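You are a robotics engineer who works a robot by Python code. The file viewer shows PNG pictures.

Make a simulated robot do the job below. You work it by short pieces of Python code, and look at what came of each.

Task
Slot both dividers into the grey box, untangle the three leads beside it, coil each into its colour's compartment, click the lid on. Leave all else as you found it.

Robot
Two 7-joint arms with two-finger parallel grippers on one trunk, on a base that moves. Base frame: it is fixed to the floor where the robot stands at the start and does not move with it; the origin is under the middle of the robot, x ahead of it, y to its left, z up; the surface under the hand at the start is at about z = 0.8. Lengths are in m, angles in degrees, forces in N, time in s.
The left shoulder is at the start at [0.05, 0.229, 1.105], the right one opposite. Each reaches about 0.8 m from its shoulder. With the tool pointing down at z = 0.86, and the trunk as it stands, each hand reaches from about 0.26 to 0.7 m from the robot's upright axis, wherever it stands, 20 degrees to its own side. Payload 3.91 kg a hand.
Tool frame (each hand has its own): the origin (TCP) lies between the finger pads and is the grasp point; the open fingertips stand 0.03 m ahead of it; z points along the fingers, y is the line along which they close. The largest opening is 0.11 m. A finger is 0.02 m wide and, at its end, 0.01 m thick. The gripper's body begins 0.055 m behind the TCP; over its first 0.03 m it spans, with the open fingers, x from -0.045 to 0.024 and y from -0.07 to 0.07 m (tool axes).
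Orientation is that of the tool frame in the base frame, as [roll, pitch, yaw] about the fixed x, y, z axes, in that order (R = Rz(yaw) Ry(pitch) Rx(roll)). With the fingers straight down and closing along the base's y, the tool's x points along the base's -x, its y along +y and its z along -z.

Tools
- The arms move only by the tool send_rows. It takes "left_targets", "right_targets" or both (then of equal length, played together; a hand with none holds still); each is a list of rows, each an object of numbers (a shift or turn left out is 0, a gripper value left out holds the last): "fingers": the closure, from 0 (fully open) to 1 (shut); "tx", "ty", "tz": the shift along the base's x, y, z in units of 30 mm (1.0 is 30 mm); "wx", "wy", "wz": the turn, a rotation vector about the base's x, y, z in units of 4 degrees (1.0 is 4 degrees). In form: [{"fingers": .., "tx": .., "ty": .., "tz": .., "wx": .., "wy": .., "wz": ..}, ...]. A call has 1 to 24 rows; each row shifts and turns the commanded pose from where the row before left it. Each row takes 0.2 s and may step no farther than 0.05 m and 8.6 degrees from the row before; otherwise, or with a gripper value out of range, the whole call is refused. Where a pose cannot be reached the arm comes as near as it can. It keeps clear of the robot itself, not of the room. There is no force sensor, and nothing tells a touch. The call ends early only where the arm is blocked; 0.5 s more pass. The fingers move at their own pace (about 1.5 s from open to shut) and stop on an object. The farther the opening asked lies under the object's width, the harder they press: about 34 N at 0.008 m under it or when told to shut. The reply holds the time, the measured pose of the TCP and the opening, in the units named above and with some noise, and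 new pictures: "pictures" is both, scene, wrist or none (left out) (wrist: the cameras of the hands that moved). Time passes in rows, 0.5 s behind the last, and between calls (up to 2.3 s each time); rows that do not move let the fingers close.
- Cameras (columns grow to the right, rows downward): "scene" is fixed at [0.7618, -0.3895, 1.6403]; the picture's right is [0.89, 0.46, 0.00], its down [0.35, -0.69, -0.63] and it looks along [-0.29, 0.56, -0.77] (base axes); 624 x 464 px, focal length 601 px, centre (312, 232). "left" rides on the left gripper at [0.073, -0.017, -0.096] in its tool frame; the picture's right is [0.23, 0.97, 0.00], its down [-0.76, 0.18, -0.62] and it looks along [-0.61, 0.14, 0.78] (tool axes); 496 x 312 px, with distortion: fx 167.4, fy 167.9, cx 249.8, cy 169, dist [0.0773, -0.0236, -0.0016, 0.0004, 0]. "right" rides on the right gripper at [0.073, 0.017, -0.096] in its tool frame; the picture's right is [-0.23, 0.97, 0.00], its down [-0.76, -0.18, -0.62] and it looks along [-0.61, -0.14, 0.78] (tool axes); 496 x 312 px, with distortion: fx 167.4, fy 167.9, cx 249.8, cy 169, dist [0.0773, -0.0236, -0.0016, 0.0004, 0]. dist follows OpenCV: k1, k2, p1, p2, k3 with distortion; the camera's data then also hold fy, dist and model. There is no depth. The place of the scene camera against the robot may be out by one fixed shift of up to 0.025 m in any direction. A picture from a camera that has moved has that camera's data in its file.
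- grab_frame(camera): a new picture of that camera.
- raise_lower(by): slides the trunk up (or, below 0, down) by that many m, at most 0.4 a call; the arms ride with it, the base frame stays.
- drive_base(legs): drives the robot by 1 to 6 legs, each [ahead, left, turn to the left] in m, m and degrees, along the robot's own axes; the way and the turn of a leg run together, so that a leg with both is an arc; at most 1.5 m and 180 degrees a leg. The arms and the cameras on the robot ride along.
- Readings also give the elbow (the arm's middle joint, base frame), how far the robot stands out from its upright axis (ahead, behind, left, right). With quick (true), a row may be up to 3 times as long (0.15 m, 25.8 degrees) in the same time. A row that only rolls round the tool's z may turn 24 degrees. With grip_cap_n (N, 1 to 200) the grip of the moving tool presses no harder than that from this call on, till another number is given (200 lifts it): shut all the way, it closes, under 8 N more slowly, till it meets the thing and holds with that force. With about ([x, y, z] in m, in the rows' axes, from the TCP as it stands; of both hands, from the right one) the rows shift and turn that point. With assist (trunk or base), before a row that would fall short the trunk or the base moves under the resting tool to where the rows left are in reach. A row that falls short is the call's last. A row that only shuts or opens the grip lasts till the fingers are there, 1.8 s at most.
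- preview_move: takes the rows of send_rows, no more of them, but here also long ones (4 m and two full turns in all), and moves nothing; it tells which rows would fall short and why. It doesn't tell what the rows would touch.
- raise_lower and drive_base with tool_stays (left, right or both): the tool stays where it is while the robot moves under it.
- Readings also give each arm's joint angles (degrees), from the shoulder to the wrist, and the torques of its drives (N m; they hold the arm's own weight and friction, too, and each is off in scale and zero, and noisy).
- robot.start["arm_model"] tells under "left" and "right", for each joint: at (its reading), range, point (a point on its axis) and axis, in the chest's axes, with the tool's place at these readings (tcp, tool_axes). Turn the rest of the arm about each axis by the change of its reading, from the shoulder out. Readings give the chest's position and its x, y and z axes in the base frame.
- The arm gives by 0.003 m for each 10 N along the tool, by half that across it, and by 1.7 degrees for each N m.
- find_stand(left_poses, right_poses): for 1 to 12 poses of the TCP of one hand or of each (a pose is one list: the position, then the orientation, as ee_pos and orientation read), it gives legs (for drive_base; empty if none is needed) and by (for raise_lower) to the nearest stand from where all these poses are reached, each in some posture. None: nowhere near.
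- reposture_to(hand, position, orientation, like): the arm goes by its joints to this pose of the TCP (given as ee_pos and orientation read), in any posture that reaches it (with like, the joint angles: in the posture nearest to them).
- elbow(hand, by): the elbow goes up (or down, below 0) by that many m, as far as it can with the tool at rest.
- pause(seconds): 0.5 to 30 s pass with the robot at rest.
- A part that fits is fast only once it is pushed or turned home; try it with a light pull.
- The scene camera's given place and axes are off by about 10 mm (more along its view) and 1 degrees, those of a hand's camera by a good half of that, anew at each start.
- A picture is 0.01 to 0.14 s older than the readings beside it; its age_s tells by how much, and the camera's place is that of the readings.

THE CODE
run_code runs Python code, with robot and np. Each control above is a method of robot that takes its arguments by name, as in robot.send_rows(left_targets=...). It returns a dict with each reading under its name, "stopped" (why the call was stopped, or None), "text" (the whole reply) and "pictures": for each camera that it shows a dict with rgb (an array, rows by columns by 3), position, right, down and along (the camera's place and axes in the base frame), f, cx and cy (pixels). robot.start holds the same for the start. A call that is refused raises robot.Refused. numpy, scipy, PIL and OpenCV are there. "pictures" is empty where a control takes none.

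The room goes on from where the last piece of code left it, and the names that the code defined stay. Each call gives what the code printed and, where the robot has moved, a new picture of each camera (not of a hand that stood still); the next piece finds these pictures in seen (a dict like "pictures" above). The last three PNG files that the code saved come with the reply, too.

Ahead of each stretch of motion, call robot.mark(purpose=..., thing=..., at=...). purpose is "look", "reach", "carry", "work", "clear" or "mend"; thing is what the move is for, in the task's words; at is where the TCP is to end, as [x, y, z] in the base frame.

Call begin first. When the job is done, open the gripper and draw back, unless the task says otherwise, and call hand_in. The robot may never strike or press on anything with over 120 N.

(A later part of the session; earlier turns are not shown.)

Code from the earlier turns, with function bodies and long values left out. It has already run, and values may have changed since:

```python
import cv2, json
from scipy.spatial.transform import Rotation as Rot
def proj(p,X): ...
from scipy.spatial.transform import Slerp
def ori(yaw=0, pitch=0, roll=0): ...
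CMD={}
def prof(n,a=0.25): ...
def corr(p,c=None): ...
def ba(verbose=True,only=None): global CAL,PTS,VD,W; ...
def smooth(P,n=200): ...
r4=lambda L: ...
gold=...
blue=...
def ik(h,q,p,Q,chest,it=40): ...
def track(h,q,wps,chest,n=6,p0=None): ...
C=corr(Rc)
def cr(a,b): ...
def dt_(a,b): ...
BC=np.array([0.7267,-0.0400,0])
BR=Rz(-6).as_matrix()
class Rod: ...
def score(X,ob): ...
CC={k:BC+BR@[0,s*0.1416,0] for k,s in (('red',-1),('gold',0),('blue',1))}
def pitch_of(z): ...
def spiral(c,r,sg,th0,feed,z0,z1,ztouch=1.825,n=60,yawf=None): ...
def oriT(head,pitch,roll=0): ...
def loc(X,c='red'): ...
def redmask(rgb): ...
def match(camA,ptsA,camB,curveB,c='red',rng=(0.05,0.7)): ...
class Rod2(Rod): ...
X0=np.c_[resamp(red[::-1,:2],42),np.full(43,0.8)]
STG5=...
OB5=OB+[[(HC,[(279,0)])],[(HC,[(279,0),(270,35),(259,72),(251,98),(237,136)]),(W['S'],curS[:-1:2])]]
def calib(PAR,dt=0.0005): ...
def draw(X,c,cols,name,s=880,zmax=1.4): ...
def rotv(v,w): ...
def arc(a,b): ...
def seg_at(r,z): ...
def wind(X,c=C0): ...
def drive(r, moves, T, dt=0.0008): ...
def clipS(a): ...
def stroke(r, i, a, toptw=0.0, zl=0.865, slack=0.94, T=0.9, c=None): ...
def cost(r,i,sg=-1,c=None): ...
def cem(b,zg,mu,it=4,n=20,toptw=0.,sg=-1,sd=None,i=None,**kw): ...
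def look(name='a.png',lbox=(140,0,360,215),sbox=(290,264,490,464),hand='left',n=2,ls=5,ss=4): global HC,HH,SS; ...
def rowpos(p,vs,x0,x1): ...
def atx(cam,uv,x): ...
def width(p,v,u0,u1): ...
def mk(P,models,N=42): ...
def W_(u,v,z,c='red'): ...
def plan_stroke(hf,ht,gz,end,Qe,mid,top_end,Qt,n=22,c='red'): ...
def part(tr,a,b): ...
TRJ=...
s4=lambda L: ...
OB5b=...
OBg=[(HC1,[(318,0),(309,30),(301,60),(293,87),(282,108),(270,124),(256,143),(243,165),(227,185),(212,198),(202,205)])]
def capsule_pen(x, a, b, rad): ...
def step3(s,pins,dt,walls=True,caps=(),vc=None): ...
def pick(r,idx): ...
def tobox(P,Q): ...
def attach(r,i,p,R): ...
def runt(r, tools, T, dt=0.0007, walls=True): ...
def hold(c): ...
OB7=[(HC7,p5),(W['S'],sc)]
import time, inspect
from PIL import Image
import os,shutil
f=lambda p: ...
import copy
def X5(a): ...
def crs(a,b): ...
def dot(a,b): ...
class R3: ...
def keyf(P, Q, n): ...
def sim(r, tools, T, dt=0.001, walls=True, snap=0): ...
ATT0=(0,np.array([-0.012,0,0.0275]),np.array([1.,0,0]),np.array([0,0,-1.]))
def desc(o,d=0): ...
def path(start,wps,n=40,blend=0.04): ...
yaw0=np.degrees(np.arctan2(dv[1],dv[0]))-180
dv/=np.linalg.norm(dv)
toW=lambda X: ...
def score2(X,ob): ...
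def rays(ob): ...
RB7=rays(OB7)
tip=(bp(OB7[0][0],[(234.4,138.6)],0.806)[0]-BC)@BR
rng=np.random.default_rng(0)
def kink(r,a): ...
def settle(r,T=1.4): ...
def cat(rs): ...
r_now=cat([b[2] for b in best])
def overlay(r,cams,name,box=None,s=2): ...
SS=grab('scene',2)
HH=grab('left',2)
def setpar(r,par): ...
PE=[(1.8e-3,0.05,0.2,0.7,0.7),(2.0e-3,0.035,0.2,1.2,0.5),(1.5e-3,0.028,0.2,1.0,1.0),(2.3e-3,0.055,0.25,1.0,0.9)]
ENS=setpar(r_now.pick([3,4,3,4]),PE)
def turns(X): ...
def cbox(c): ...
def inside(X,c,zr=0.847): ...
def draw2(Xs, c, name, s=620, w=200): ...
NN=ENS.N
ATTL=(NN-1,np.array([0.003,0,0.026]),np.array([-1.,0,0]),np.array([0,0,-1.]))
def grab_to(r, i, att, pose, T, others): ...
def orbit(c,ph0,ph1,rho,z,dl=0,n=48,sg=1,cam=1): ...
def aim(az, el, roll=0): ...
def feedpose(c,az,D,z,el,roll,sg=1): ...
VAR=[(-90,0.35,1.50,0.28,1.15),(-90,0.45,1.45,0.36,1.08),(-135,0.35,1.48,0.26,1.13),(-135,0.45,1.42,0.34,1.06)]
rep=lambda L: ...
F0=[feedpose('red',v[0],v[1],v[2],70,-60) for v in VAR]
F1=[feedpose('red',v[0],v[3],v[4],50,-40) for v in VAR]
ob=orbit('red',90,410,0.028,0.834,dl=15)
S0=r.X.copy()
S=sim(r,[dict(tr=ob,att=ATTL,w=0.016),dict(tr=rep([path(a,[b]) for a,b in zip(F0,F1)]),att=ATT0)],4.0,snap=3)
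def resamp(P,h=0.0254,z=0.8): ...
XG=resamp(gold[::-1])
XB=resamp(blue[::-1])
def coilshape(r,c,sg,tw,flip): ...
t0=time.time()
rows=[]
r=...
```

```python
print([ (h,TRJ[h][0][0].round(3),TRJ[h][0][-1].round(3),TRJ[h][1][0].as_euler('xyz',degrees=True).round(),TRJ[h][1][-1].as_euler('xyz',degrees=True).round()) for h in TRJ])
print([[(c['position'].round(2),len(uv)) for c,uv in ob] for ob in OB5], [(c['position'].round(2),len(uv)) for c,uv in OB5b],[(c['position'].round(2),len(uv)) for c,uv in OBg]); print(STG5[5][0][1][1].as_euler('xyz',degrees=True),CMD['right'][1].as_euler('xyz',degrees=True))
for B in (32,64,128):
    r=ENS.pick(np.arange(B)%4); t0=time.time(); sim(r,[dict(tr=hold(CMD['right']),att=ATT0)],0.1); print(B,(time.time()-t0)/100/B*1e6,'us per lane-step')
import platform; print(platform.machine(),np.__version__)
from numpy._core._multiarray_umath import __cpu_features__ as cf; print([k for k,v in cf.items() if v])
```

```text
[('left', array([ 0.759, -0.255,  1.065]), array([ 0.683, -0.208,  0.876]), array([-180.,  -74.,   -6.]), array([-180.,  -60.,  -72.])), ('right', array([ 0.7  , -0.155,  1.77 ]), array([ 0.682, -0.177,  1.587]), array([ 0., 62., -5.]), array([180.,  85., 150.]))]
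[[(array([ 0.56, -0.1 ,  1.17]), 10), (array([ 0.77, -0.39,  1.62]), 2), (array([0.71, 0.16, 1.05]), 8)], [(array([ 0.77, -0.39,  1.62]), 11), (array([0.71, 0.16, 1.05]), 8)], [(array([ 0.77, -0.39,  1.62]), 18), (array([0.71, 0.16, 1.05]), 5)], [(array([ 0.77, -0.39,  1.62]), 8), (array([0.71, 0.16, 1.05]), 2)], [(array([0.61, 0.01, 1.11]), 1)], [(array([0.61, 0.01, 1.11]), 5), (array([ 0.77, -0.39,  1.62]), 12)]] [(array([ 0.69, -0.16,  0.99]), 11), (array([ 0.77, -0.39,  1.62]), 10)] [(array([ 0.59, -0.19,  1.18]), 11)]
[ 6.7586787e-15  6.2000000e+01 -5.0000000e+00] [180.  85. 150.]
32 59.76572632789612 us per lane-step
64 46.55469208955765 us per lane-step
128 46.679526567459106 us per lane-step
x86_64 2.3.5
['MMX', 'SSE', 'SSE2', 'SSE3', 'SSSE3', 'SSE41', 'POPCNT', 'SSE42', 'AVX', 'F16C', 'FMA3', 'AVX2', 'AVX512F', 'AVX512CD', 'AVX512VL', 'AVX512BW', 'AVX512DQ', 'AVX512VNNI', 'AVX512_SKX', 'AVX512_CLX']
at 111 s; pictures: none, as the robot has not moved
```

```python
src=r'''
import numpy as np, struct, mmap, ctypes, contextlib
from concurrent.futures import ThreadPoolExecutor
RDI,RSI,RDX,RCX=7,6,2,1
class V:
    def __init__(s,op,*a,home=None,imm=None):
        s.op,s.a,s.home,s.imm=op,[C.val(k) for k in a],home,imm
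        if op!='ld': C.ops.append(s)
    __add__=__radd__=lambda s,o:V('add',s,o)
    __mul__=__rmul__=lambda s,o:NotImplemented if isinstance(o,V3) else V('mul',s,o)
    __sub__=lambda s,o:V('sub',s,o)
    __rsub__=lambda s,o:V('sub',o,s)
    __truediv__=lambda s,o:V('div',s,o)
    __rtruediv__=lambda s,o:V('div',o,s)
    __neg__=lambda s:V('mul',s,-1.)
class V3(list):
    __add__=lambda s,o:V3(a+b for a,b in zip(s,o))
    __sub__=lambda s,o:V3(a-b for a,b in zip(s,o))
    __mul__=__rmul__=lambda s,o:V3(a*o for a in s)
    __iadd__=lambda s,o:s+o
    __imul__=lambda s,o:s*o
dot=lambda a,b:a[0]*b[0]+a[1]*b[1]+a[2]*b[2]
cross=lambda a,b:V3([a[1]*b[2]-a[2]*b[1],a[2]*b[0]-a[0]*b[2],a[0]*b[1]-a[1]*b[0]])
mn=lambda a,b:V('min',a,b); mx=lambda a,b:V('max',a,b); clip=lambda a,l,h:mn(mx(a,l),h); ab=lambda a:mx(a,-a)
sqrt=lambda a:V('sqrt',a); rs=lambda a:V('rsq',a); rc=lambda a:V('rcp',a); flo=lambda a:V('flo',a)
lt=lambda a,b,x,y:V('sel',a,b,x,y)
OPS=dict(add=(1,0,0x58),mul=(1,0,0x59),sub=(1,0,0x5c),min=(1,0,0x5d),div=(1,0,0x5e),max=(1,0,0x5f),sqrt=(1,0,0x51),rsq=(2,1,0x4e),rcp=(2,1,0x4c),flo=(3,1,0x08),ld=(1,0,0x10),st=(1,0,0x11),cmp=(1,0,0xc2),bl=(2,1,0x65))
class Comp:
    def __init__(s): s.b=bytearray(); s.ops=[]; s.mem={}; s.sto={}; s.cs={}; s.n=0
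    def val(s,k):
        if isinstance(k,V): return k
        return s.load((RDI,64*(100+s.cs.setdefault(float(k),len(s.cs)))))
    def load(s,ad):
        if ad not in s.mem: s.mem[ad]=V('ld',home=ad)
        return s.mem[ad]
    def store(s,ad,v):
        v=s.val(v)
        if v.op=='ld': v=V('max',v,v)
        s.mem[ad]=s.sto[ad]=v
    def ev(s,op,reg,vv,rm,k=0,imm=None):
        mm,pp,oc=OPS[op]; r=isinstance(rm,int); X=(rm>>4&1) if r else 0; B=(rm>>3&1) if r else 0; s.n+=1
        s.b+=bytes([0x62,((reg>>3&1)^1)<<7|(X^1)<<6|(B^1)<<5|((reg>>4&1)^1)<<4|mm,((~vv&15)<<3)|4|pp,0x40|((vv>>4&1)^1)<<3|k,oc])
        s.b+=bytes([0xc0|(reg&7)<<3|rm&7]) if r else bytes([0x80|(reg&7)<<3|rm[0]])+struct.pack('<i',rm[1])
        if imm is not None: s.b.append(imm)
    def flush(s,cond=None):
        for ad,v in s.sto.items(): V('st',v,imm=ad)
        if cond: V('cmp',*cond)
        live=set(); ops=[]
        for o in s.ops[::-1]:
            if o.op in('st','cmp') or id(o) in live: ops.append(o); live.update(id(a) for a in o.a)
        ops=ops[::-1]; use={}
        for i,o in enumerate(ops):
            for a in o.a: use.setdefault(id(a),[]).append(i)
        R={}; free=list(range(32)); sp=[0]
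        def alloc(keep):
            if not free:
                k=max((k for k in R if k not in keep),key=lambda k:use[k][0]); r,v=R.pop(k)
                if v.home is None: v.home=(RDI,64*(200+sp[0])); sp[0]+=1; assert sp[0]<100; s.ev('st',r,0,v.home)
                return r
            return free.pop(0)
        def reg(v,keep):
            if id(v) not in R: r=alloc(keep); s.ev('ld',r,0,v.home); R[id(v)]=(r,v)
            return R[id(v)][0]
        for i,o in enumerate(ops):
            keep={id(a) for a in o.a}; rr=[reg(a,keep) for a in o.a]
            for a in o.a:
                use[id(a)].pop(0)
                if not use[id(a)]: free.append(R.pop(id(a))[0])
            if o.op=='st': s.ev('st',rr[0],0,o.imm); continue
            if o.op=='cmp': s.ev('cmp',1,rr[0],rr[1],imm=1); continue
            d=alloc(keep); R[id(o)]=(d,o)
            if o.op=='sel': s.ev('cmp',1,rr[0],rr[1],imm=1); s.ev('bl',d,rr[3],rr[2],k=1)
            elif len(rr)==2: s.ev(o.op,d,rr[0],rr[1])
            else: s.ev(o.op,d,0,rr[0],imm=9 if o.op=='flo' else None)
        s.ops=[]; s.mem={}; s.sto={}
    def lea(s,dst,base,off): s.flush(); s.b+=bytes([0x48,0x8d,0x80|dst<<3|base])+struct.pack('<i',off)
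    def back(s,cc,to): s.b+=bytes([0x0f,cc])+struct.pack('<i',to-len(s.b)-6)
    @contextlib.contextmanager
    def IF(s,a,b):
        s.flush((a,b)); s.b+=bytes([0xc5,0xf8,0x98,0xc9,0x0f,0x84,0,0,0,0]); p=len(s.b)
        yield
        s.flush(); s.b[p-4:p]=struct.pack('<i',len(s.b)-p)
    @contextlib.contextmanager
    def FOR(s,r,start,last,st):
        s.lea(r,*start); p=len(s.b)
        yield
        s.lea(r,r,st); s.lea(0,RDI,last); s.b+=bytes([0x48,0x39,0xc0|r]); s.back(0x8e if st>0 else 0x8d,p)
def layout(txt):
    L={};n=0
    for f in txt.split():
        k,_,m=f.partition(':'); m=int(m or 1); L[k]=(n,m); n+=m
    return L,n
NL,NS=layout('x:3 v:3 t:3 d:3 b:3 om O0:3 Op:3 Oi:3 anc:3 w im st rf Mw:3 F:3 Pn:3 vb:3 mid:3 wi cp dp lam off pm0 pp0:3 sm0 sd0:3 pm1 pp1:3 sm1 sd1:3')
GL,_=layout('h Kb Kt MY MT KS mu mus damp kc touch T0:14 T1:14 D0:14 D1:14 tmp:8 sn:3')
G0=300
class Ptr:
    def __init__(s,base,off,L): s.__dict__.update(_b=base,_o=off,_L=L)
    def __getattr__(s,k):
        n,m=s._L[k]; v=[C.load((s._b,64*(s._o+n+j))) for j in range(m)]; return v[0] if m==1 else V3(v)
    def __setattr__(s,k,v):
        n,m=s._L[k]
        for j,q in enumerate([v] if m==1 else v): C.store((s._b,64*(s._o+n+j)),q)
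def segseg(r,d1,d2,A,E):
    ff=dot(d2,r); c=dot(d1,r); bb=dot(d1,d2); iA=rc(A)
    u=clip((bb*ff-c*E)*rc(A*E*1.0005-bb*bb),0,1); t=clip((bb*u+ff)*rc(E),0,1); u=clip((bb*t-c)*iA,0,1); return u,t,r+d1*u-d2*t
DT=0.001; SUB=50
def build(N):
    global C
    C=Comp(); dt=DT; g=Ptr(RDI,0,GL); p=Ptr(RSI,0,NL); q=Ptr(RSI,NS,NL); m=Ptr(RSI,-NS,NL); p2=Ptr(RDX,0,NL); q2=Ptr(RDX,NS,NL); kf=Ptr(RCX,0,layout('T0:14 T1:14')[0]); S=64*NS
    at=lambda i:64*(G0+NS*(i+1)); loop=lambda a,b:C.FOR(RSI,(RDI,at(a)),at(b),S if b>a else -S)
    tool=lambda k:(lambda T:(V3(T[:3]),V3(T[3:6]),V3(T[6:9]),V3(T[9:12]),T[12],T[13]))(getattr(g,k))
    sgn=lambda a:lt(a,0,-1,1); wv=lambda y:(clip(flo(y*(1/0.1416)+1),-1,2)-.5)*0.1416
    C.b+=bytes([0x48,0x89,0xf1,0x49,0x89,0xd0,0x0f,0xae,0x5c,0x24,0xfc,0xc7,0x44,0x24,0xf8,0xc0,0x9f,0,0,0x0f,0xae,0x54,0x24,0xf8]); top=len(C.b)
    g.D0=(kf.T0-g.T0)*(1/SUB); C.flush(); g.D1=(kf.T1-g.T1)*(1/SUB); C.flush(); C.b+=bytes([0x41,0xb9,SUB,0,0,0]); top2=len(C.b)
    g.T0=g.T0+g.D0; g.T1=g.T1+g.D1
    with loop(0,N-2):
        a0,a1,b0,b1,t0,t1=p.d,q.d,p.b,q.b,p.t,q.t; c=mx((dot(a0,a1)+dot(b0,b1)+dot(t0,t1)-1)*.5,-.9); k=(c+14)/(c*12+18)
        O=V3([dot(t0,b1)-dot(b0,t1),dot(a0,t1)-dot(t0,a1),dot(b0,a1)-dot(a0,b1)])*k; E=O-p.O0
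        sc=mn(1,g.MY*p.st*rs(E[0]*E[0]+E[1]*E[1]+E[2]*E[2]*g.MT+1e-12)); E=V3([E[0]*sc,E[1]*sc,E[2]*lt(0,g.MT,sc,1)]); p.O0=O-E
        E=E+(O-p.Oi-E)*g.KS+(O-p.Op)*0.4; p.Op=O; kb=g.Kb*p.st*.5
        q.Mw=(a0+a1)*(E[0]*kb)+(b0+b1)*(E[1]*kb)+(t0+t1)*(E[2]*g.Kt*.5)
    with loop(0,N-1):
        T=q.Mw-p.Mw; f=cross(T,p.t)*rc(g.h); p.F=p.F-f; q.F=q.F+f; iI=rc(g.h)*(dt*9.81/0.016**2/2)
        om=(p.om+dot(T,p.t)*iI)*(1-20*dt); fr=lt(q.x[2],0.0065,p.rf*iI,0); p.om=om-clip(om,-fr,fr); p.mid=(p.x+q.x)*.5
        with C.IF(ab(p.mid[2]-0.0435),0.018):
            e=q.x-p.x; a1=p.x[2]-0.0435; A=[0,0,0];B=[0,0,0]
            for ax,w0,o,lim in ((0,sgn(p.mid[0])*0.0715,1,0.215),(1,wv(p.mid[1]),0,0.073)):
                a0=p.x[ax]-w0; u=clip(-(a0*e[ax]+a1*e[2])*rc(e[ax]*e[ax]+e[2]*e[2]+1e-12),0,1); c0=a0+u*e[ax]; c1=a1+u*e[2]
                k=lt(ab(p.mid[o]),lim,mx(0,rs(c0*c0+c1*c1+1e-12)*0.004-1),0); c0=c0*k; c1=c1*k; B[ax]=u*c0; A[ax]=c0-B[ax]; B[2]=B[2]+u*c1; A[2]=A[2]+c1-u*c1
            p.Pn=p.Pn+A; q.Pn=q.Pn+B
        for k in '01':
            P,X,Y,Z,w,on=tool('T'+k); r=p.mid-P
            with C.IF(dot(r,r),on*0.01):
                for sg in (1,-1):
                    P,X,Y,Z,w,on=tool('T'+k); dP,dX,dY,dZ,dw,_=tool('D'+k); hw=(w*.5+0.0075)*sg
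                    u,t,d=segseg(p.x-(P+Y*hw-Z*0.055),q.x-p.x,Z*0.078,g.h*g.h,0.078**2); pen=mx(0,rs(dot(d,d)+1e-12)*0.0105-1)*on; d=d*pen; du=d*u
                    p.Pn=p.Pn+d-du; q.Pn=q.Pn+du; vb=(dP+dY*hw+Y*(dw*(.5*sg))+dZ*(t*0.078-0.055))*(1/dt)
                    p.vb=[lt(0,pen,a,b) for a,b in zip(vb,p.vb)]; q.vb=[lt(0,pen,a,b) for a,b in zip(vb,q.vb)]; C.flush()
    with loop(0,N-5):
        with C.FOR(RDX,(RSI,4*S),at(N-1),S):
            r=p.mid-p2.mid
            with C.IF(dot(r,r),0.028**2):
                A=g.h*g.h; u,t,d=segseg(p.x-p2.x,q.x-p.x,q2.x-p2.x,A,A); n2=dot(d,d)+1e-12; g.tmp=[u,t,n2]+list(d)
                with C.IF(n2,0.0042**2):
                    u,t,n2=g.tmp[:3]; i=rs(n2); nn=V3(g.tmp[3:6])*i; fn=mx(0,0.0042-n2*i)*g.kc*.5; cv=g.h*(0.15/9.81/dt)
                    vr=p.v+(q.v-p.v)*u-p2.v-(q2.v-p2.v)*t; vn=dot(vr,nn); vt=vr-nn*vn
                    fo=nn*lt(0,fn,mx(0,fn-vn*cv*.5),0)-vt*mn(cv,g.mus*fn*rs(dot(vt,vt)+1e-14)); a=fo*u; b=fo*t
                    p.F=p.F+fo-a; q.F=q.F+a; p2.F=p2.F-fo+b; q2.F=q2.F-b
    with loop(0,N):
        for k in '01':
            P,X,Y,Z,w,on=tool('T'+k); r=p.x-P+Z*0.12
            with C.IF(dot(r,r),on*0.02):
                P,X,Y,Z,w,on=tool('T'+k); r=p.x-P; y=V3([dot(r,X),dot(r,Y),dot(r,Z)])
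                for c,hf in (((-0.01,0,-0.13),(0.025,0.06,0.065)),((0.06,0,-0.12),(0.025,0.025,0.02))):
                    z=y-c; z=V3(a-clip(a,-b,b) for a,b in zip(z,hf)); n2=dot(z,z); pen=mx(0,rs(n2+1e-12)*0.012-1)*on; p.Pn=p.Pn+(X*z[0]+Y*z[1]+Z*z[2])*pen; g.touch=g.touch+lt(0,pen,dt,0)
        x=p.x; z=x-(0.30,0.33,0.45); z=V3(a-clip(a,-b,b) for a,b in zip(z,(0.145,0.45,0.11))); pen=mx(0,rs(dot(z,z)+1e-12)*0.014-1); g.touch=g.touch+lt(0,pen,dt,0)
        inu=lt(ab(x[0]),0.073,1,0); inv=lt(ab(x[1]),0.215,1,0); lo=lt(x[2],0.043,1,0); du=x[0]-sgn(x[0])*0.0715; dv=x[1]-wv(x[1])
        Pn=p.Pn+z*pen+[sgn(du)*mx(0,0.004-ab(du))*lo*inv,sgn(dv)*mx(0,0.004-ab(dv))*lo*inu,mx(0,inu*inv*0.0045-x[2])]
        k=p.im*dt; F=p.F; v=(p.v+V3([F[0],F[1],F[2]-p.w])*k)*g.damp
        n2=dot(Pn,Pn); i=rs(n2+1e-20); nn=Pn*i; fn=n2*i*g.kc; vr=v-p.vb; vn=dot(vr,nn); vt=vr-nn*vn
        an=p.anc+vt*dt-nn*dot(p.anc,nn); ft=(an+vt*(2*dt))*(g.kc*-.5); sc=mn(1,g.mu*fn*rs(dot(ft,ft)+1e-20)); p.anc=an*sc
        p.v=v+nn*(fn*k-vn*.3)+ft*(sc*k); p.F=p.Pn=p.vb=[0,0,0]; p.wi=p.im
        for k in '01':
            with C.IF(0,getattr(p,'pm'+k)):
                P,X,Y,Z,w,on=tool('T'+k); a=getattr(p,'pp'+k); pm=getattr(p,'pm'+k); v=(P+X*a[0]+Y*a[1]+Z*a[2]-p.x)*(1/dt)
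                p.v=[lt(0,pm,clip(a,-3,3),b) for a,b in zip(v,p.v)]; p.wi=lt(0,pm,1e-3,p.wi)
    with loop(0,N-1):
        e=q.x-p.x+(q.v-p.v)*dt; Cc=sqrt(dot(e,e))-g.h; a=-p.wi*dot(m.t,p.t); den=1/((p.wi+q.wi)*1.0002+0.1-a*m.cp)
        p.cp=-q.wi*dot(p.t,q.t)*den; p.dp=(Cc-a*m.dp)*den
    with loop(N-1,0): p.lam=p.dp-p.cp*q.lam
    with loop(0,N):
        v=p.v+(p.t*p.lam-m.t*m.lam)*(p.wi*(1/dt)); p.v=v; p.x=p.x+v*dt
    with loop(0,N-1):
        e=q.x-p.x; tn=e*(1/sqrt(dot(e,e))); d=p.d-(p.t+tn)*(dot(p.d,tn)*rc(dot(p.t,tn)+1)); p.d=d+cross(tn,d)*(p.om*dt); p.t=tn
        for k in '01':
            with C.IF(0,getattr(p,'sm'+k)):
                P,X,Y,Z,w,on=tool('T'+k); a=getattr(p,'sd'+k); pm=getattr(p,'sm'+k); p.d=[lt(0,pm,a,b) for a,b in zip(X*a[0]+Y*a[1]+Z*a[2],p.d)]; p.om=lt(0,pm,0,p.om)
        d=p.d-p.t*dot(p.d,p.t); d=d*(1.5-dot(d,d)*.5); p.d=d; p.b=cross(p.t,d)
    C.flush(); C.b+=bytes([0x41,0xff,0xc9]); C.back(0x85,top2); C.lea(RCX,RCX,64*28); C.b+=bytes([0x41,0xff,0xc8]); C.back(0x85,top)
    C.b+=bytes([0x0f,0xae,0x54,0x24,0xfc,0xc5,0xf8,0x77,0xc3]); assert len(C.cs)<100
    buf=mmap.mmap(-1,len(C.b),prot=7); buf.write(C.b)
    return ctypes.CFUNCTYPE(None,ctypes.c_void_p,ctypes.c_void_p,ctypes.c_long)(ctypes.addressof(ctypes.c_char.from_buffer(buf))),np.array(list(C.cs),'f4'),buf,C.n
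KER={}
def aligned(shape):
    n=int(np.prod(shape)); a=np.zeros(n+16,'f4'); o=(-a.ctypes.data%64)//4; return a[o:o+n].reshape(shape)
def pack(A):
    B=len(A); nb=-(-B//16); A=A[np.minimum(np.arange(nb*16),B-1)].reshape(nb,16,-1); M=aligned((nb,A.shape[2],16)); M[:]=A.transpose(0,2,1); return M
def run(S,N,KF,snaps=1,threads=2):
    # S (B,slots) state, changed in place; KF (B,K+1,28); gives node positions at 'snaps' even times
    if N not in KER: KER[N]=build(N)
    f,cs=KER[N][:2]; B=len(S); S[:,100:100+len(cs)]=cs; o=GL['T0'][0]; S[:,o:o+28]=KF[:,0]; M=pack(S); K=pack(KF[:,1:].reshape(B,-1)); nk=KF.shape[1]-1
    cut=np.linspace(0,nk,snaps+1).round().astype(int); out=np.zeros((snaps,len(M),N+1,3,16),'f4')
    def job(b):
        for j in range(snaps):
            if cut[j+1]>cut[j]: f(M[b].ctypes.data,K[b,28*cut[j]:].ctypes.data,int(cut[j+1]-cut[j]))
            out[j,b]=M[b,G0+NS:G0+NS*(N+2)].reshape(N+1,NS,16)[:,:3]
    with ThreadPoolExecutor(threads) as ex: list(ex.map(job,range(len(M))))
    S[:]=M.transpose(0,2,1).reshape(-1,M.shape[1])[:B]
    return out.transpose(0,1,4,2,3).reshape(snaps,-1,N+1,3)[:,:B]+np.array([0,0,0.8],'f4')
'''
import types
J=types.ModuleType('J'); exec(src,J.__dict__)
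class RJ:
    # par: EI,MY,plug,GJ,mu[,KS,twist weight in the yield]
    def __init__(s,X,par):
        par=np.atleast_2d(par); r=R3(X,par[:,:5]); s.N=r.N; s.h=r.h; s.S=np.zeros((len(par),J.G0+J.NS*(r.N+3)),'f4'); s.load(r); s.n('Oi')[:]=s.n('O0'); s.setpar(par)
    def n(s,k):
        o,m=J.NL[k]; a=s.S[:,J.G0+J.NS:J.G0+J.NS*(s.N+2)].reshape(len(s.S),s.N+1,J.NS); return a[...,o] if m==1 else a[...,o:o+m]
    def g(s,k): return s.S[:,J.GL[k][0]]
    def load(s,r):
        T=lambda a:a.transpose(1,2,0); s.n('x')[:]=T(r.x)-[0,0,.8]; s.n('t')[:,:-1]=T(r.t); s.n('d')[:,:-1]=T(r.d); s.n('b')[:,:-1]=T(crs(r.t,r.d)); s.n('O0')[:,:-2]=T(r.O0); s.n('Op')[:,:-2]=T(r.Op); return s
    def setpar(s,par):
        par=np.array(par,float); par=np.c_[par,np.tile([0,1.],(len(par),1))[:,par.shape[1]-5:]]; s.par=par; EI,MY,plug,GJ,mu,KS,MT=par.T; h=s.h
        for k,v in dict(h=h,Kb=EI/h,Kt=EI*GJ/h,MY=MY/EI*h,MT=MT*GJ**2,KS=KS,mu=mu,mus=mu,damp=1-3*J.DT,kc=h/9.81/J.DT**2*.3).items(): s.g(k)[:]=v
        w=s.n('w'); w[:]=h; w[:,-3:]+=plug[:,None]*[.25,.5,.25]; w[:,:2]+=plug[:,None]*.15; s.n('im')[:]=9.81/w; s.n('st')[:]=1; s.n('st')[:,s.N-2]=2.5
        s.n('rf')[:]=0.002*h*mu[:,None]; s.n('rf')[:,s.N-1]=w[:,-2]*0.014; return s
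    def pick(s,idx): n=copy.copy(s); idx=np.array(idx); n.S=s.S[idx].copy(); n.par=s.par[idx]; return n
    @property
    def X(s): return s.n('x')+np.array([0,0,.8])
    def free(s,k): s.n('pm%d'%k)[:]=0; s.n('sm%d'%k)[:]=0; return s
    def pin(s,k,att):
        i,p,t,d=att; ar=np.arange(len(s.S)); s.free(k); k=str(k)
        s.n('pm'+k)[ar,i]=1; s.n('pm'+k)[ar,i+1]=1; s.n('pp'+k)[ar,i]=p; s.n('pp'+k)[ar,i+1]=p+t*s.h; s.n('sm'+k)[ar,i]=1; s.n('sd'+k)[ar,i]=d; return s
    def run(s,k0,k1=None,snaps=1):
        B=len(s.S); KF=np.zeros((B,k0.shape[-2],28),'f4'); KF[...,:14]=k0
        if k1 is not None: KF[...,14:]=k1
        return J.run(s.S,s.N,KF,snaps)
def catj(rs): n=copy.copy(rs[0]); n.S=np.vstack([r.S for r in rs]); n.par=np.vstack([r.par for r in rs]); return n
def KFm(P,R,w=0.008,on=0):
    # P (...,K,3), R (...,K,3,3) in the base frame
    P=(P-BC)@BR-[0,0,.8]; R=(R.swapaxes(-1,-2)@BR).reshape(P.shape[:-1]+(9,)); o=np.ones(P.shape[:-1]); return np.concatenate([P,R,(o*w)[...,None],(o*on)[...,None]],-1)
def KFt(tr,T,w=0.008,on=0):
    n=max(1,int(round(T/0.05))); P=np.array(tr[0]); u=np.linspace(0,len(P)-1,n+1); w=np.atleast_1d(w)
    return KFm(np.c_[[np.interp(u,np.arange(len(P)),P[:,k]) for k in range(3)]].T,Slerp(np.arange(len(P)),tr[1])(u).as_matrix(),np.interp(np.linspace(0,len(w)-1,n+1),np.arange(len(w)),w),on)
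def test():
    rj=RJ(ENS.X[0],ENS.par).load(ENS).pin(0,ATT0); r=ENS.pick(range(4)); tr=path(CMD['right'],[(CMD['right'][0]+[-.05,.05,-.15],None)])
    sim(r,[dict(tr=tr,att=ATT0)],1.5); rj.run(KFt(tr,1.5)); out=[J.KER[42][3],np.linalg.norm(r.X-rj.X,axis=2).max(1)]
    rj=rj.pick(np.arange(256)%4); t0=time.time(); rj.run(KFt(hold((tr[0][-1],tr[1][-1])),2)); out.append((time.time()-t0)/256/2000*1e6); return out
pid=os.fork()
if pid==0:
    try: open('t.txt','w').write(repr(test()))
    except BaseException as e:
        import traceback; open('t.txt','w').write(traceback.format_exc())
    os._exit(0)
print(os.waitpid(pid,0)); print(open('t.txt').read() if os.path.exists('t.txt') else 'none')
```

```text
(1336, 0)
[2841, array([0.00552312, 0.00044595, 0.0018364 , 0.0009707 ]), 0.679423101246357]
at 111 s; pictures: none, as the robot has not moved
```

```python
def scoreB(X,ob,up=6):
    # X (B,N+1,3) box frame; ob: list of (camera position, unit rays); rms distance in mm for each model
    X=toW(X).astype('f4'); f=np.linspace(0,1,up,endpoint=False,dtype='f4')[:,None]; Xd=(X[:,:-1,None]*(1-f)+X[:,1:,None]*f).reshape(len(X),-1,3); Xd=np.concatenate([Xd,X[:,-1:]],1); e=[]
    for cam,D in ob:
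        r=(Xd-cam).astype('f8'); e.append(np.maximum(0,((r*r).sum(-1)[...,None]-(r@D.T)**2).min(1)))
    return np.sqrt(np.concatenate(e,1).mean(1))*1000
RB5=[rays(o) for o in OB5]; RBg=rays(OBg); RB5b=rays(OB5b)
cur=(X0[0]+dv*0.012+[0,0,0.0285],ori(yaw0)); KL=[]
for wps,T in STG5:
    tr=path(cur,wps); cur=(tr[0][-1],tr[1][-1]); KL.append(np.vstack([KFt(tr,T),KFt(hold(cur),0.7)[1:]]))
KSr=KFt(TRJ['right'],4.0); KSl=KFt(TRJ['left'],4.0,0.003,0); KH=lambda k,T:np.repeat(k[None],int(round(T/0.05))+1,0)
def tframe(k): return k[:3]+[0,0,.8],k[3:12].reshape(3,3).T
def clamp(r,k,kf,other,i,tgt,T=0.3):
    # takes segment i (one for each model) into tool k and brings it to tgt=(p,t,d or None)
    P,R=tframe(kf); ar=np.arange(len(r.S)); p0=(r.X[ar,i]-P)@R; t0=r.n('t')[ar,i]@R; d0=r.n('d')[ar,i]@R; p1,t1,d1=tgt(p0,t0,d0) if callable(tgt) else tgt
    A0=np.stack([t0,d0,np.cross(t0,d0)],-1); t1=np.broadcast_to(t1,t0.shape)
    w=arc(t0,t1) if d1 is None else Rot.from_matrix(np.stack([t1,np.broadcast_to(d1,t0.shape),np.cross(t1,d1)],-1)@A0.swapaxes(1,2)).as_rotvec(); n=int(round(T/0.05))
    for u in np.arange(1,n+1)/n:
        r.pin(k,(i,p0+u*(p1-p0),rotv(t0,u*w),rotv(d0,u*w))); a=[KH(kf,.05),KH(other,.05)]; r.run(*(a if k==0 else a[::-1]))
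def pinch(p,t,d):
    t=t*[1,0,1]; t/=np.linalg.norm(t,axis=1,keepdims=True); m=np.c_[0*p[:,:2],np.clip(p[:,2],-0.01,0.02)]; return m-t*0.0127,t,None
def tug(r,k0,tip,T=1.2):
    for k in range(int(T/0.05)):
        if k*0.05<T*.6: v=r.n('v'); v[:,-3:,:2]+=np.clip((tip[:2]-r.X[:,-1,:2])*14-v[:,-1,:2]*.5,-.6,.6)[:,None]
        r.run(KH(k0,.05))
def topar(z):
    EI=1.7e-3*np.exp(.35*z[:,0]); return np.c_[np.minimum(EI,3.4e-3),EI*20*np.exp(.6*z[:,1]),0.2*np.exp(.4*z[:,2]),np.clip(np.exp(.5*z[:,3]),.2,2.5),np.clip(.7*np.exp(.4*z[:,4]),.2,1.3),np.clip(.1+.2*z[:,5],0,.8),np.clip(.5+.6*z[:,6],0,1)]
def history(z):
    r=RJ((X0-BC)@BR,topar(z)).pin(0,ATT0); fr=np.clip(0.95+0.15*z[:,7],.3,1)[:,None,None]; r.n('O0')[:]*=fr; r.n('Oi')[:]*=fr; sc=[]
    for k,ob in zip(KL,RB5): r.run(k); sc.append(scoreB(r.X,ob))
    sc.append(scoreB(r.X,RBg)); P,R=tframe(KSl[0]); mid=(r.X[:,1:]+r.X[:,:-1])/2; y=(mid-P)@R; i=np.argmin(abs(y[...,0])*3+np.linalg.norm(y,axis=2),1)
    clamp(r,1,KSl[0],KSr[0],i,pinch); r.run(KSr,KSl); sc.append(scoreB(r.X,RB5b)); r.free(1); r.run(KH(KSr[-1],1)); tug(r,KSr[-1],tip); sc.append(scoreB(r.X,RB7))
    return r,np.nan_to_num(np.array(sc).T,nan=200),i
t0=time.time(); Z=rng.standard_normal((1024,8)); r,SC,ii=history(Z); print(time.time()-t0,np.bincount(ii)[20:])
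np.set_printoptions(suppress=True,linewidth=170,precision=4)
tot=np.log(SC+4).mean(1); o=np.argsort(tot)
for k in o[:14]: print((topar(Z)[k]*[1000,1,1,1,1,1,1]).round(3),round(min(1,.95+.15*Z[k,7]),2),SC[k].round(0),ii[k])
print(SC.min(0).round(1),np.median(SC,0).round(1))
```

```text
15.290634870529175 [  0   0   0   0   0   0   0   2  50 760 188  19   4   1]
[1.36  0.017 0.228 0.98  0.533 0.306 0.623] 0.99 [ 8. 14.  5. 12.  1. 10.  7. 24. 18.] 29
[1.964 0.025 0.337 0.873 0.679 0.058 0.   ] 0.89 [ 7. 10.  6. 12.  2. 11. 13. 17. 23.] 29
[2.034 0.013 0.157 1.209 0.728 0.352 0.   ] 1 [ 7.  9. 15. 13.  4.  6.  6. 20. 27.] 29
[1.871 0.045 0.496 1.071 0.537 0.    0.197] 1 [ 4.  9.  8. 12.  2. 10. 11. 20. 46.] 29
[1.652 0.018 0.293 1.048 0.814 0.225 0.631] 0.9 [ 6. 13.  6. 12.  1. 13. 18. 20. 23.] 29
[1.654 0.033 0.326 1.38  0.519 0.261 0.676] 1 [ 4.  9. 11. 12.  1. 11. 13. 21. 36.] 29
[1.718 0.024 0.211 0.907 0.832 0.145 0.823] 1.0 [ 5. 11.  8. 15.  5.  9. 13. 17. 20.] 29
[1.668 0.018 0.165 0.779 0.99  0.222 0.   ] 1 [ 7. 12.  8. 14.  3. 12. 14. 18. 14.] 29
[1.683 0.035 0.267 0.964 1.3   0.    0.   ] 0.91 [ 7.  9.  8. 12.  3. 13. 15. 18. 23.] 29
[1.376 0.019 0.251 1.285 0.626 0.217 0.009] 0.96 [ 4. 12.  7. 12.  1. 17. 22. 17. 23.] 29
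[1.566 0.038 0.274 1.195 1.3   0.099 0.713] 1 [ 5. 11. 11. 13.  1. 12. 15. 18. 25.] 29
[1.19  0.015 0.276 1.259 0.804 0.06  0.636] 1 [ 8. 16.  6. 12.  2. 10.  9. 20. 29.] 29
[1.593 0.033 0.328 1.084 0.469 0.141 0.513] 0.95 [ 4. 10.  6. 12.  1. 14. 17. 20. 39.] 29
[1.864 0.047 0.377 2.267 1.255 0.067 1.   ] 0.91 [11.  7. 19. 11.  1.  9. 10. 17. 31.] 29
[3.  5.3 4.2 6.  0.  5.4 2.5 7.5 8.1] [10.  13.3 13.7 14.2  4.8 18.2 23.4 22.8 37.7]
at 111 s; pictures: none, as the robot has not moved
```

```python
class CMA:
    def __init__(s,m,sig,lam):
        s.m=np.array(m,float); n=s.n=len(m); s.sig=sig; s.lam=lam; mu=lam//4; w=np.log(mu+.5)-np.log(np.arange(1,mu+1)); s.w=w/w.sum(); me=s.me=1/(s.w**2).sum()
        s.cc=(4+me/n)/(n+4+2*me/n); s.cs=(me+2)/(n+me+5); s.c1=2/((n+1.3)**2+me); s.cm=min(1-s.c1,0.35,3*(me-2+1/me)/((n+2)**2+me)); s.ds=1+2*max(0,np.sqrt((me-1)/(n+1))-1)+s.cs
        s.C=np.eye(n); s.pc=np.zeros(n); s.ps=np.zeros(n); s.it=0
    def ask(s):
        e,B=np.linalg.eigh(s.C); s.A=B*np.sqrt(np.maximum(e,1e-12))@B.T; s.z=rng.standard_normal((s.lam,s.n)); s.y=s.z@s.A; return s.m+s.sig*s.y
    def tell(s,f):
        o=np.argsort(f)[:len(s.w)]; y=s.w@s.y[o]; z=s.w@s.z[o]; s.m=s.m+s.sig*y; s.it+=1
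        s.ps=(1-s.cs)*s.ps+np.sqrt(s.cs*(2-s.cs)*s.me)*z; s.pc=(1-s.cc)*s.pc+np.sqrt(s.cc*(2-s.cc)*s.me)*y
        s.C=(1-s.c1-s.cm)*s.C+s.c1*np.outer(s.pc,s.pc)+s.cm*(s.y[o].T*s.w)@s.y[o]; s.sig*=np.exp(np.clip(s.cs/s.ds*(np.linalg.norm(s.ps)/np.sqrt(s.n)-1),-.2,.05))
    @property
    def sd(s): return s.sig*np.sqrt(np.diag(s.C))
def modes(N,k): j=np.linspace(0,k-1,N-1); return np.exp(-.5*((j[None]-np.arange(k)[:,None])/.55)**2)
MD=modes(42,16)
def history(z):
    r=RJ((X0-BC)@BR,topar(z)).pin(0,ATT0); fr=np.clip(0.97+0.1*z[:,7],.3,1.05)[:,None,None]; r.n('O0')[:]*=fr; r.n('O0')[:,:41,0]+=0.05*z[:,8:24]@MD; r.n('Oi')[:]=r.n('O0'); sc=[]
    for k,ob in zip(KL,RB5): r.run(k); sc.append(scoreB(r.X,ob))
    sc.append(scoreB(r.X,RBg)); P,R=tframe(KSl[0]); mid=(r.X[:,1:]+r.X[:,:-1])/2; y=(mid-P)@R; i=np.argmin(abs(y[...,0])*3+np.linalg.norm(y,axis=2),1)
    clamp(r,1,KSl[0],KSr[0],i,pinch); r.run(KSr,KSl); sc.append(scoreB(r.X,RB5b)); r.Xheld=r.X; r.free(1); r.run(KH(KSr[-1],1)); tug(r,KSr[-1],tip); sc.append(scoreB(r.X,RB7))
    return r,np.nan_to_num(np.array(sc).T,nan=200),i
WT=np.array([1,1,1,.7,.3,1,1,1.5,2.5]); es=CMA(np.r_[Z[o[:20]].mean(0),np.zeros(16)],0.9,256); POOL=[]
def idloop(T):
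    t0=time.time()
    while time.time()-t0<T:
        z=es.ask(); r,SC,ii=history(z); f=np.log(SC+3)@WT+0.02*(z**2).sum(1); es.tell(f); o=np.argsort(f)[:12]; POOL.append((f[o],z[o],SC[o],r.pick(o)))
    print(es.it,f[o[0]].round(2),np.median(f).round(2),SC[o[0]].round(0),(topar(es.m[None])[0]*[1000,1,1,1,1,1,1]).round(3),es.m[7].round(2),es.sd[:8].round(2))
for k in range(4): idloop(19)
```

```text
6 26.95 30.76 [ 5.  7.  8. 12.  9.  7.  4. 17. 24.] [1.789 0.024 0.316 1.217 0.779 0.114 0.   ] 0.7 [0.74 0.79 0.83 0.82 0.94 0.97 1.   0.95]
12 25.84 28.43 [ 6.  8. 18. 10.  6.  5.  5. 19. 10.] [1.813 0.022 0.297 1.231 0.69  0.232 0.   ] 0.8 [0.47 0.54 0.6  0.52 0.7  0.78 0.8  0.69]
17 25.86 27.33 [ 4.  6.  8. 12.  3.  5.  4. 19. 20.] [1.834 0.022 0.353 1.149 0.743 0.298 0.   ] 0.78 [0.33 0.38 0.44 0.37 0.52 0.59 0.62 0.57]
22 25.29 26.71 [ 3.  7.  6. 11.  7.  5.  1. 20. 19.] [1.834 0.02  0.345 1.139 0.631 0.379 0.   ] 0.86 [0.25 0.32 0.38 0.29 0.45 0.53 0.51 0.49]
at 111 s; pictures: none, as the robot has not moved
```

```python
for k in range(3): idloop(19)
F=np.concatenate([p[0] for p in POOL]); ZZ=np.vstack([p[1] for p in POOL]); SCC=np.vstack([p[2] for p in POOL]); RR=catj([p[3] for p in POOL]); o=np.argsort(F)[:10]
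for k in o: print(F[k].round(2),(RR.par[k]*[1000,1,1,1,1,1,1]).round(3),SCC[k].round(0),RR.n('d')[k,-2].round(2))
rb,sc,ii=history(ZZ[o[:6]]); print(sc[:,-2:].round(0))
overlay(rb,[(corr(HH),HH),(W['S'],SS)],'a.png')
T=[]
for c,uv in OB5b:
    im=np.full((930,1000,3),255,np.uint8)
    for X in rb.Xheld:
        Xw=toW(X); ok=(Xw-c['position'])@c['along']>0.03; q=proj(c,Xw[ok]); q=q[(abs(q)<900).all(1)]; cv2.polylines(im,[(q*2).astype(np.int32)],False,(0,150,0),1)
    for p in uv: cv2.circle(im,(int(p[0]*2),int(p[1]*2)),4,(255,0,0),-1)
    T.append(im)
Image.fromarray(np.hstack(T)).resize((1200,558)).save('b.png')
```

```text
27 25.26 25.89 [ 3.  6.  6. 11.  6.  5.  2. 21. 19.] [1.91  0.018 0.372 1.099 0.579 0.407 0.   ] 0.81 [0.19 0.26 0.29 0.23 0.39 0.4  0.41 0.4 ]
32 25.04 25.65 [ 3.  6.  6. 12.  5.  5.  2. 20. 18.] [1.984 0.016 0.381 1.032 0.539 0.449 0.   ] 0.65 [0.15 0.22 0.24 0.18 0.33 0.31 0.34 0.34]
37 24.95 25.44 [ 2.  6.  6. 11.  6.  5.  1. 22. 18.] [2.064 0.016 0.392 0.948 0.498 0.447 0.   ] 0.41 [0.13 0.2  0.21 0.17 0.28 0.25 0.29 0.29]
24.93 [2.061 0.016 0.419 0.971 0.466 0.446 0.   ] [ 2.  6.  7. 11.  7.  5.  1. 20. 18.] [-0.23 -0.77 -0.59]
24.94 [2.109 0.014 0.441 1.003 0.532 0.506 0.   ] [ 3.  6.  7. 11.  6.  4.  1. 21. 18.] [-0.2  -0.83 -0.52]
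24.95 [2.036 0.016 0.394 0.903 0.515 0.447 0.   ] [ 2.  6.  6. 11.  6.  5.  1. 22. 18.] [-0.2  -0.76 -0.61]
24.97 [2.032 0.017 0.378 0.941 0.522 0.441 0.   ] [ 2.  6.  6. 11.  6.  5.  2. 20. 18.] [-0.19 -0.76 -0.62]
24.98 [2.127 0.015 0.376 0.802 0.468 0.443 0.   ] [ 3.  6.  6. 11.  6.  4.  2. 22. 17.] [-0.2  -0.79 -0.58]
24.99 [2.106 0.015 0.386 0.92  0.413 0.444 0.   ] [ 3.  6.  7. 11.  6.  4.  2. 21. 17.] [-0.17 -0.82 -0.54]
24.99 [2.088 0.015 0.376 0.896 0.489 0.466 0.   ] [ 2.  6.  6. 11.  6.  4.  2. 22. 18.] [-0.2  -0.79 -0.58]
24.99 [2.135 0.016 0.351 0.858 0.514 0.439 0.   ] [ 2.  6.  6. 11.  5.  5.  2. 21. 17.] [-0.17 -0.77 -0.62]
24.99 [1.94  0.017 0.383 1.041 0.532 0.45  0.   ] [ 3.  6.  6. 11.  6.  4.  1. 21. 18.] [-0.18 -0.75 -0.63]
25.0 [2.154 0.016 0.397 0.834 0.428 0.435 0.   ] [ 3.  6.  6. 11.  6.  5.  2. 21. 18.] [-0.19 -0.8  -0.57]
[[20. 18.]
 [21. 18.]
 [22. 18.]
 [20. 18.]
 [22. 17.]
 [21. 17.]]
at 111 s; pictures: a.png, b.png
```

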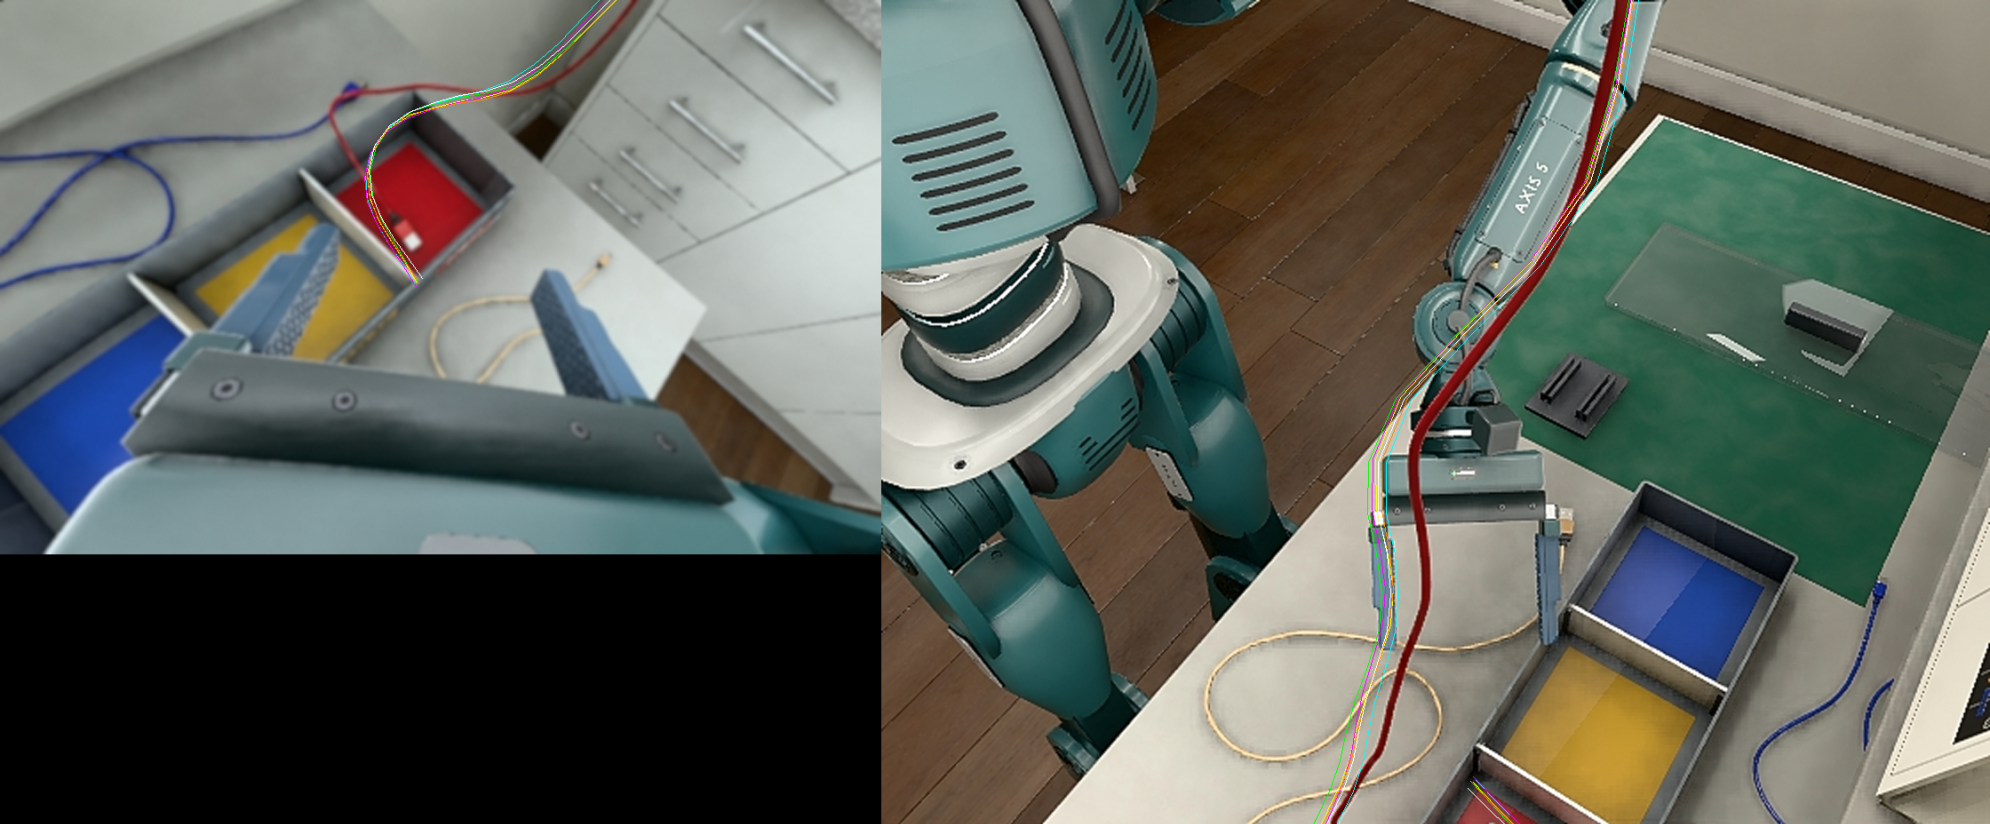

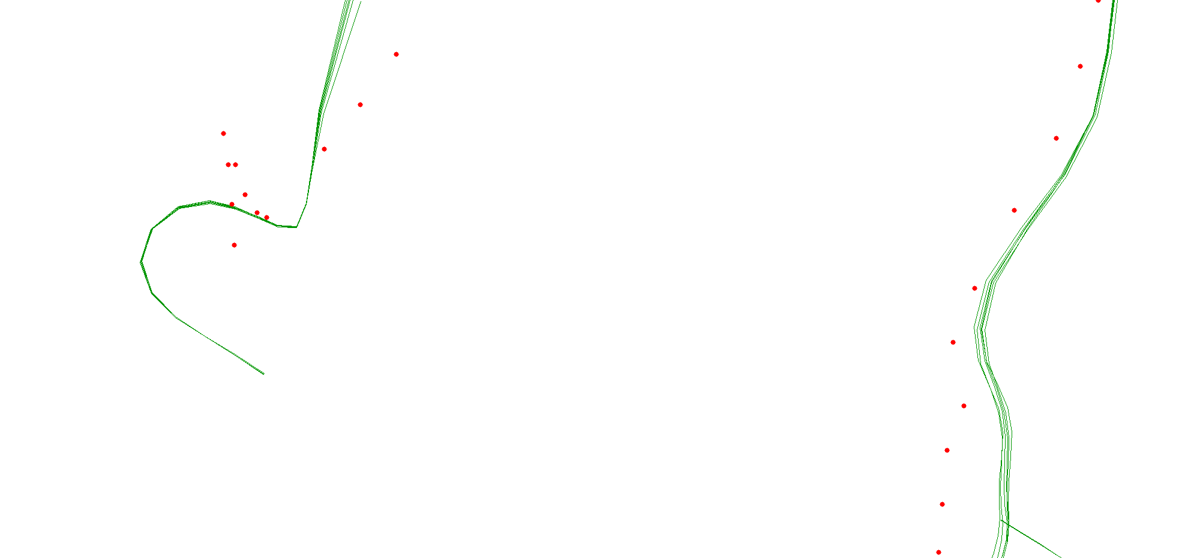

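```python
def topar(z):
    EI=1.7e-3*np.exp(.3*z[:,0]); return np.c_[np.minimum(EI,3.4e-3),EI*18*np.exp(.45*z[:,1]),0.27*np.exp(.35*z[:,2]),np.clip(np.exp(.4*z[:,3]),.2,2.5),np.clip(.7*np.exp(.4*z[:,4]),.2,1.3),np.clip(.04*z[:,5],0,.8),np.clip(.5+.6*z[:,6],0,1)]
def history(z):
    r=RJ((X0-BC)@BR,topar(z)).pin(0,ATT0); fr=np.clip(0.97+0.1*z[:,7],.3,1.05)[:,None,None]; r.n('O0')[:]*=fr; r.n('O0')[:,:41,0]+=0.05*z[:,8:24]@MD; r.n('Oi')[:]=r.n('O0'); sc=[]
    for k,ob in zip(KL,RB5): r.run(k); sc.append(scoreB(r.X,ob))
    sc.append(scoreB(r.X,RBg)); r.Xpre=r.X; P,R=tframe(KSl[0]); mid=(r.X[:,1:]+r.X[:,:-1])/2; y=(mid-P)@R; i=np.argmin(abs(y[...,0])*3+np.linalg.norm(y,axis=2),1)
    def tg(p,t,d):
        m=p+t*0.0127; t=t*[1,0,1]; t/=np.linalg.norm(t,axis=1,keepdims=True); t=rotv(t,np.c_[0*z[:,0],0.2*z[:,25],0*z[:,0]]); m=np.c_[m[:,0]+0.008*z[:,26],0*m[:,0],0.01+0.008*z[:,24]]; return m-t*0.0127,t,None
    clamp(r,1,KSl[0],KSr[0],i,tg); r.run(KSr,KSl); sc.append(scoreB(r.X,RB5b[:1])); sc.append(scoreB(r.X,RB5b[1:])); r.Xheld=r.X; r.free(1); r.run(KH(KSr[-1],1)); tug(r,KSr[-1],tip); sc.append(scoreB(r.X,RB7[:1])); sc.append(scoreB(r.X,RB7[1:]))
    return r,np.nan_to_num(np.array(sc).T,nan=200),i
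print(OB5b[0][1]); print(OB5[5][0][1])
WT=np.array([1,1,1,.5,.2,1,.7,2.5,1,2.5,1]); es=CMA(np.zeros(27),1.0,384); POOL=[]
for k in range(4): idloop(17)
```

```text
[(186, 111), (190, 137), (193, 170), (195, 204), (196, 137), (204, 162), (214, 177), (222, 181), (270, 124), (300, 87), (330, 45)]
[(279, 0), (270, 35), (259, 72), (251, 98), (237, 136)]
3 34.81 39.35 [ 4. 10.  9. 14.  5.  8.  6. 10. 17. 34. 17.] [1.556 0.025 0.299 1.31  0.836 0.    0.295] 0.53 [0.99 1.01 1.08 1.09 1.11 1.15 1.18 1.13]
7 34.31 38.85 [ 4.  6.  8. 13.  5.  6.  6. 15. 23. 29.  6.] [1.523 0.029 0.312 1.3   0.888 0.    0.533] 0.47 [0.95 1.02 1.21 1.15 1.17 1.32 1.34 1.21]
10 35.22 39.2 [ 9. 11. 22. 11.  2.  5.  9.  3. 48. 36. 13.] [1.479 0.035 0.308 1.122 0.891 0.    0.781] 0.87 [0.89 1.04 1.24 1.13 1.2  1.39 1.39 1.25]
14 33.4 37.95 [ 7.  7. 10. 10.  8. 11.  8. 12.  9. 21.  4.] [1.385 0.035 0.322 1.186 0.979 0.    0.632] 0.6 [0.7  0.9  1.09 0.92 1.05 1.28 1.24 1.13]
at 111 s; pictures: none, as the robot has not moved
```

```python
for k in range(4): idloop(17)
def showid():
    global F,ZZ,SCC,RR,rb
    F=np.concatenate([p[0] for p in POOL]); ZZ=np.vstack([p[1] for p in POOL]); SCC=np.vstack([p[2] for p in POOL]); RR=catj([p[3] for p in POOL]); o=np.argsort(F)[:8]
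    for k in o: print(F[k].round(2),(RR.par[k]*[1000,1,1,1,1,1,1]).round(3),SCC[k].round(0),RR.n('d')[k,-2].round(2),ZZ[k,24:].round(1))
    rb,sc,ii=history(ZZ[o[:6]]); T=[]
    for (c,uv),Xs in zip(OB5b+OB7,[rb.Xheld]*2+[rb.X]*2):
        im=np.full((930,900,3),255,np.uint8)
        for X in Xs:
            Xw=toW(X); ok=(Xw-c['position'])@c['along']>0.03; q=proj(c,Xw[ok]); q=q[(abs(q)<900).all(1)]; cv2.polylines(im,[(q*2).astype(np.int32)],False,(0,150,0),1)
        for p in uv: cv2.circle(im,(int(p[0]*2),int(p[1]*2)),4,(255,0,0),-1)
        T.append(im[:,250:])
    Image.fromarray(np.hstack(T)).resize((1560,558),Image.LANCZOS).save('b.png')
showid()
```

```text
17 32.83 37.16 [ 6.  7.  5. 12.  8.  7.  4.  3. 29. 40.  8.] [1.433 0.044 0.368 1.041 0.935 0.    0.681] 0.53 [0.57 0.81 0.96 0.79 0.94 1.18 1.12 1.  ]
21 31.55 36.02 [ 5. 12.  6. 12. 13.  7.  3.  1. 30. 27.  5.] [1.408 0.046 0.343 1.059 0.795 0.    0.576] 0.32 [0.45 0.71 0.85 0.64 0.82 0.99 0.97 0.87]
25 32.13 35.36 [ 5.  8.  6. 14. 11.  7.  2.  2. 38. 38.  6.] [1.46  0.056 0.345 1.059 0.763 0.011 0.925] 0.31 [0.41 0.73 0.82 0.58 0.76 0.98 0.96 0.86]
29 30.97 34.07 [ 4. 11.  7. 11. 10.  7.  4.  2. 35. 25.  3.] [1.413 0.05  0.326 1.128 0.766 0.009 0.732] 0.3 [0.3  0.6  0.64 0.43 0.58 0.81 0.78 0.66]
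30.66 [1.272 0.029 0.236 0.987 1.103 0.    0.502] [ 5.  8.  7. 11. 10.  7.  8.  1. 37. 17.  6.] [ 0.05 -0.56 -0.83] [-3.7  2.1 -0.9]
30.71 [1.406 0.037 0.274 1.271 0.846 0.025 1.   ] [ 7.  7.  7. 11. 10.  7.  4.  0. 33. 27.  4.] [-0.24 -0.65 -0.73] [-2.9  2.8 -0.4]
30.97 [1.445 0.032 0.385 1.08  0.771 0.026 0.386] [ 4. 11.  7. 11. 10.  7.  4.  2. 35. 25.  3.] [-0.13 -0.56 -0.82] [-3.   1.5 -0.5]
31.06 [1.421 0.046 0.389 1.03  1.3   0.037 0.932] [ 2.  8.  5. 10. 13.  6.  6.  2. 34. 27.  4.] [-0.07 -0.66 -0.75] [-2.7  2.8 -0.9]
31.14 [1.4   0.061 0.32  1.339 0.738 0.038 0.413] [ 5.  9.  5. 12. 11.  6.  2.  1. 34. 34.  5.] [-0.18 -0.52 -0.84] [-3.2  2.8 -0.8]
31.19 [1.536 0.034 0.402 0.993 0.774 0.    0.063] [ 5.  7.  8. 10. 10.  6.  7.  2. 34. 26.  4.] [-0.13 -0.53 -0.84] [-2.4  2.8 -0.2]
31.24 [1.311 0.049 0.329 1.238 0.736 0.003 0.   ] [ 4.  8.  8. 10. 11.  6.  7.  0. 33. 28.  8.] [-0.08 -0.52 -0.85] [-4.3  2.5 -0.7]
31.26 [1.293 0.039 0.285 1.28  0.821 0.019 0.957] [ 4.  9.  6. 12.  9.  7.  6.  2. 31. 27.  3.] [-0.21 -0.61 -0.76] [-2.2  2.7  0.3]
at 111 s; pictures: b.png
```

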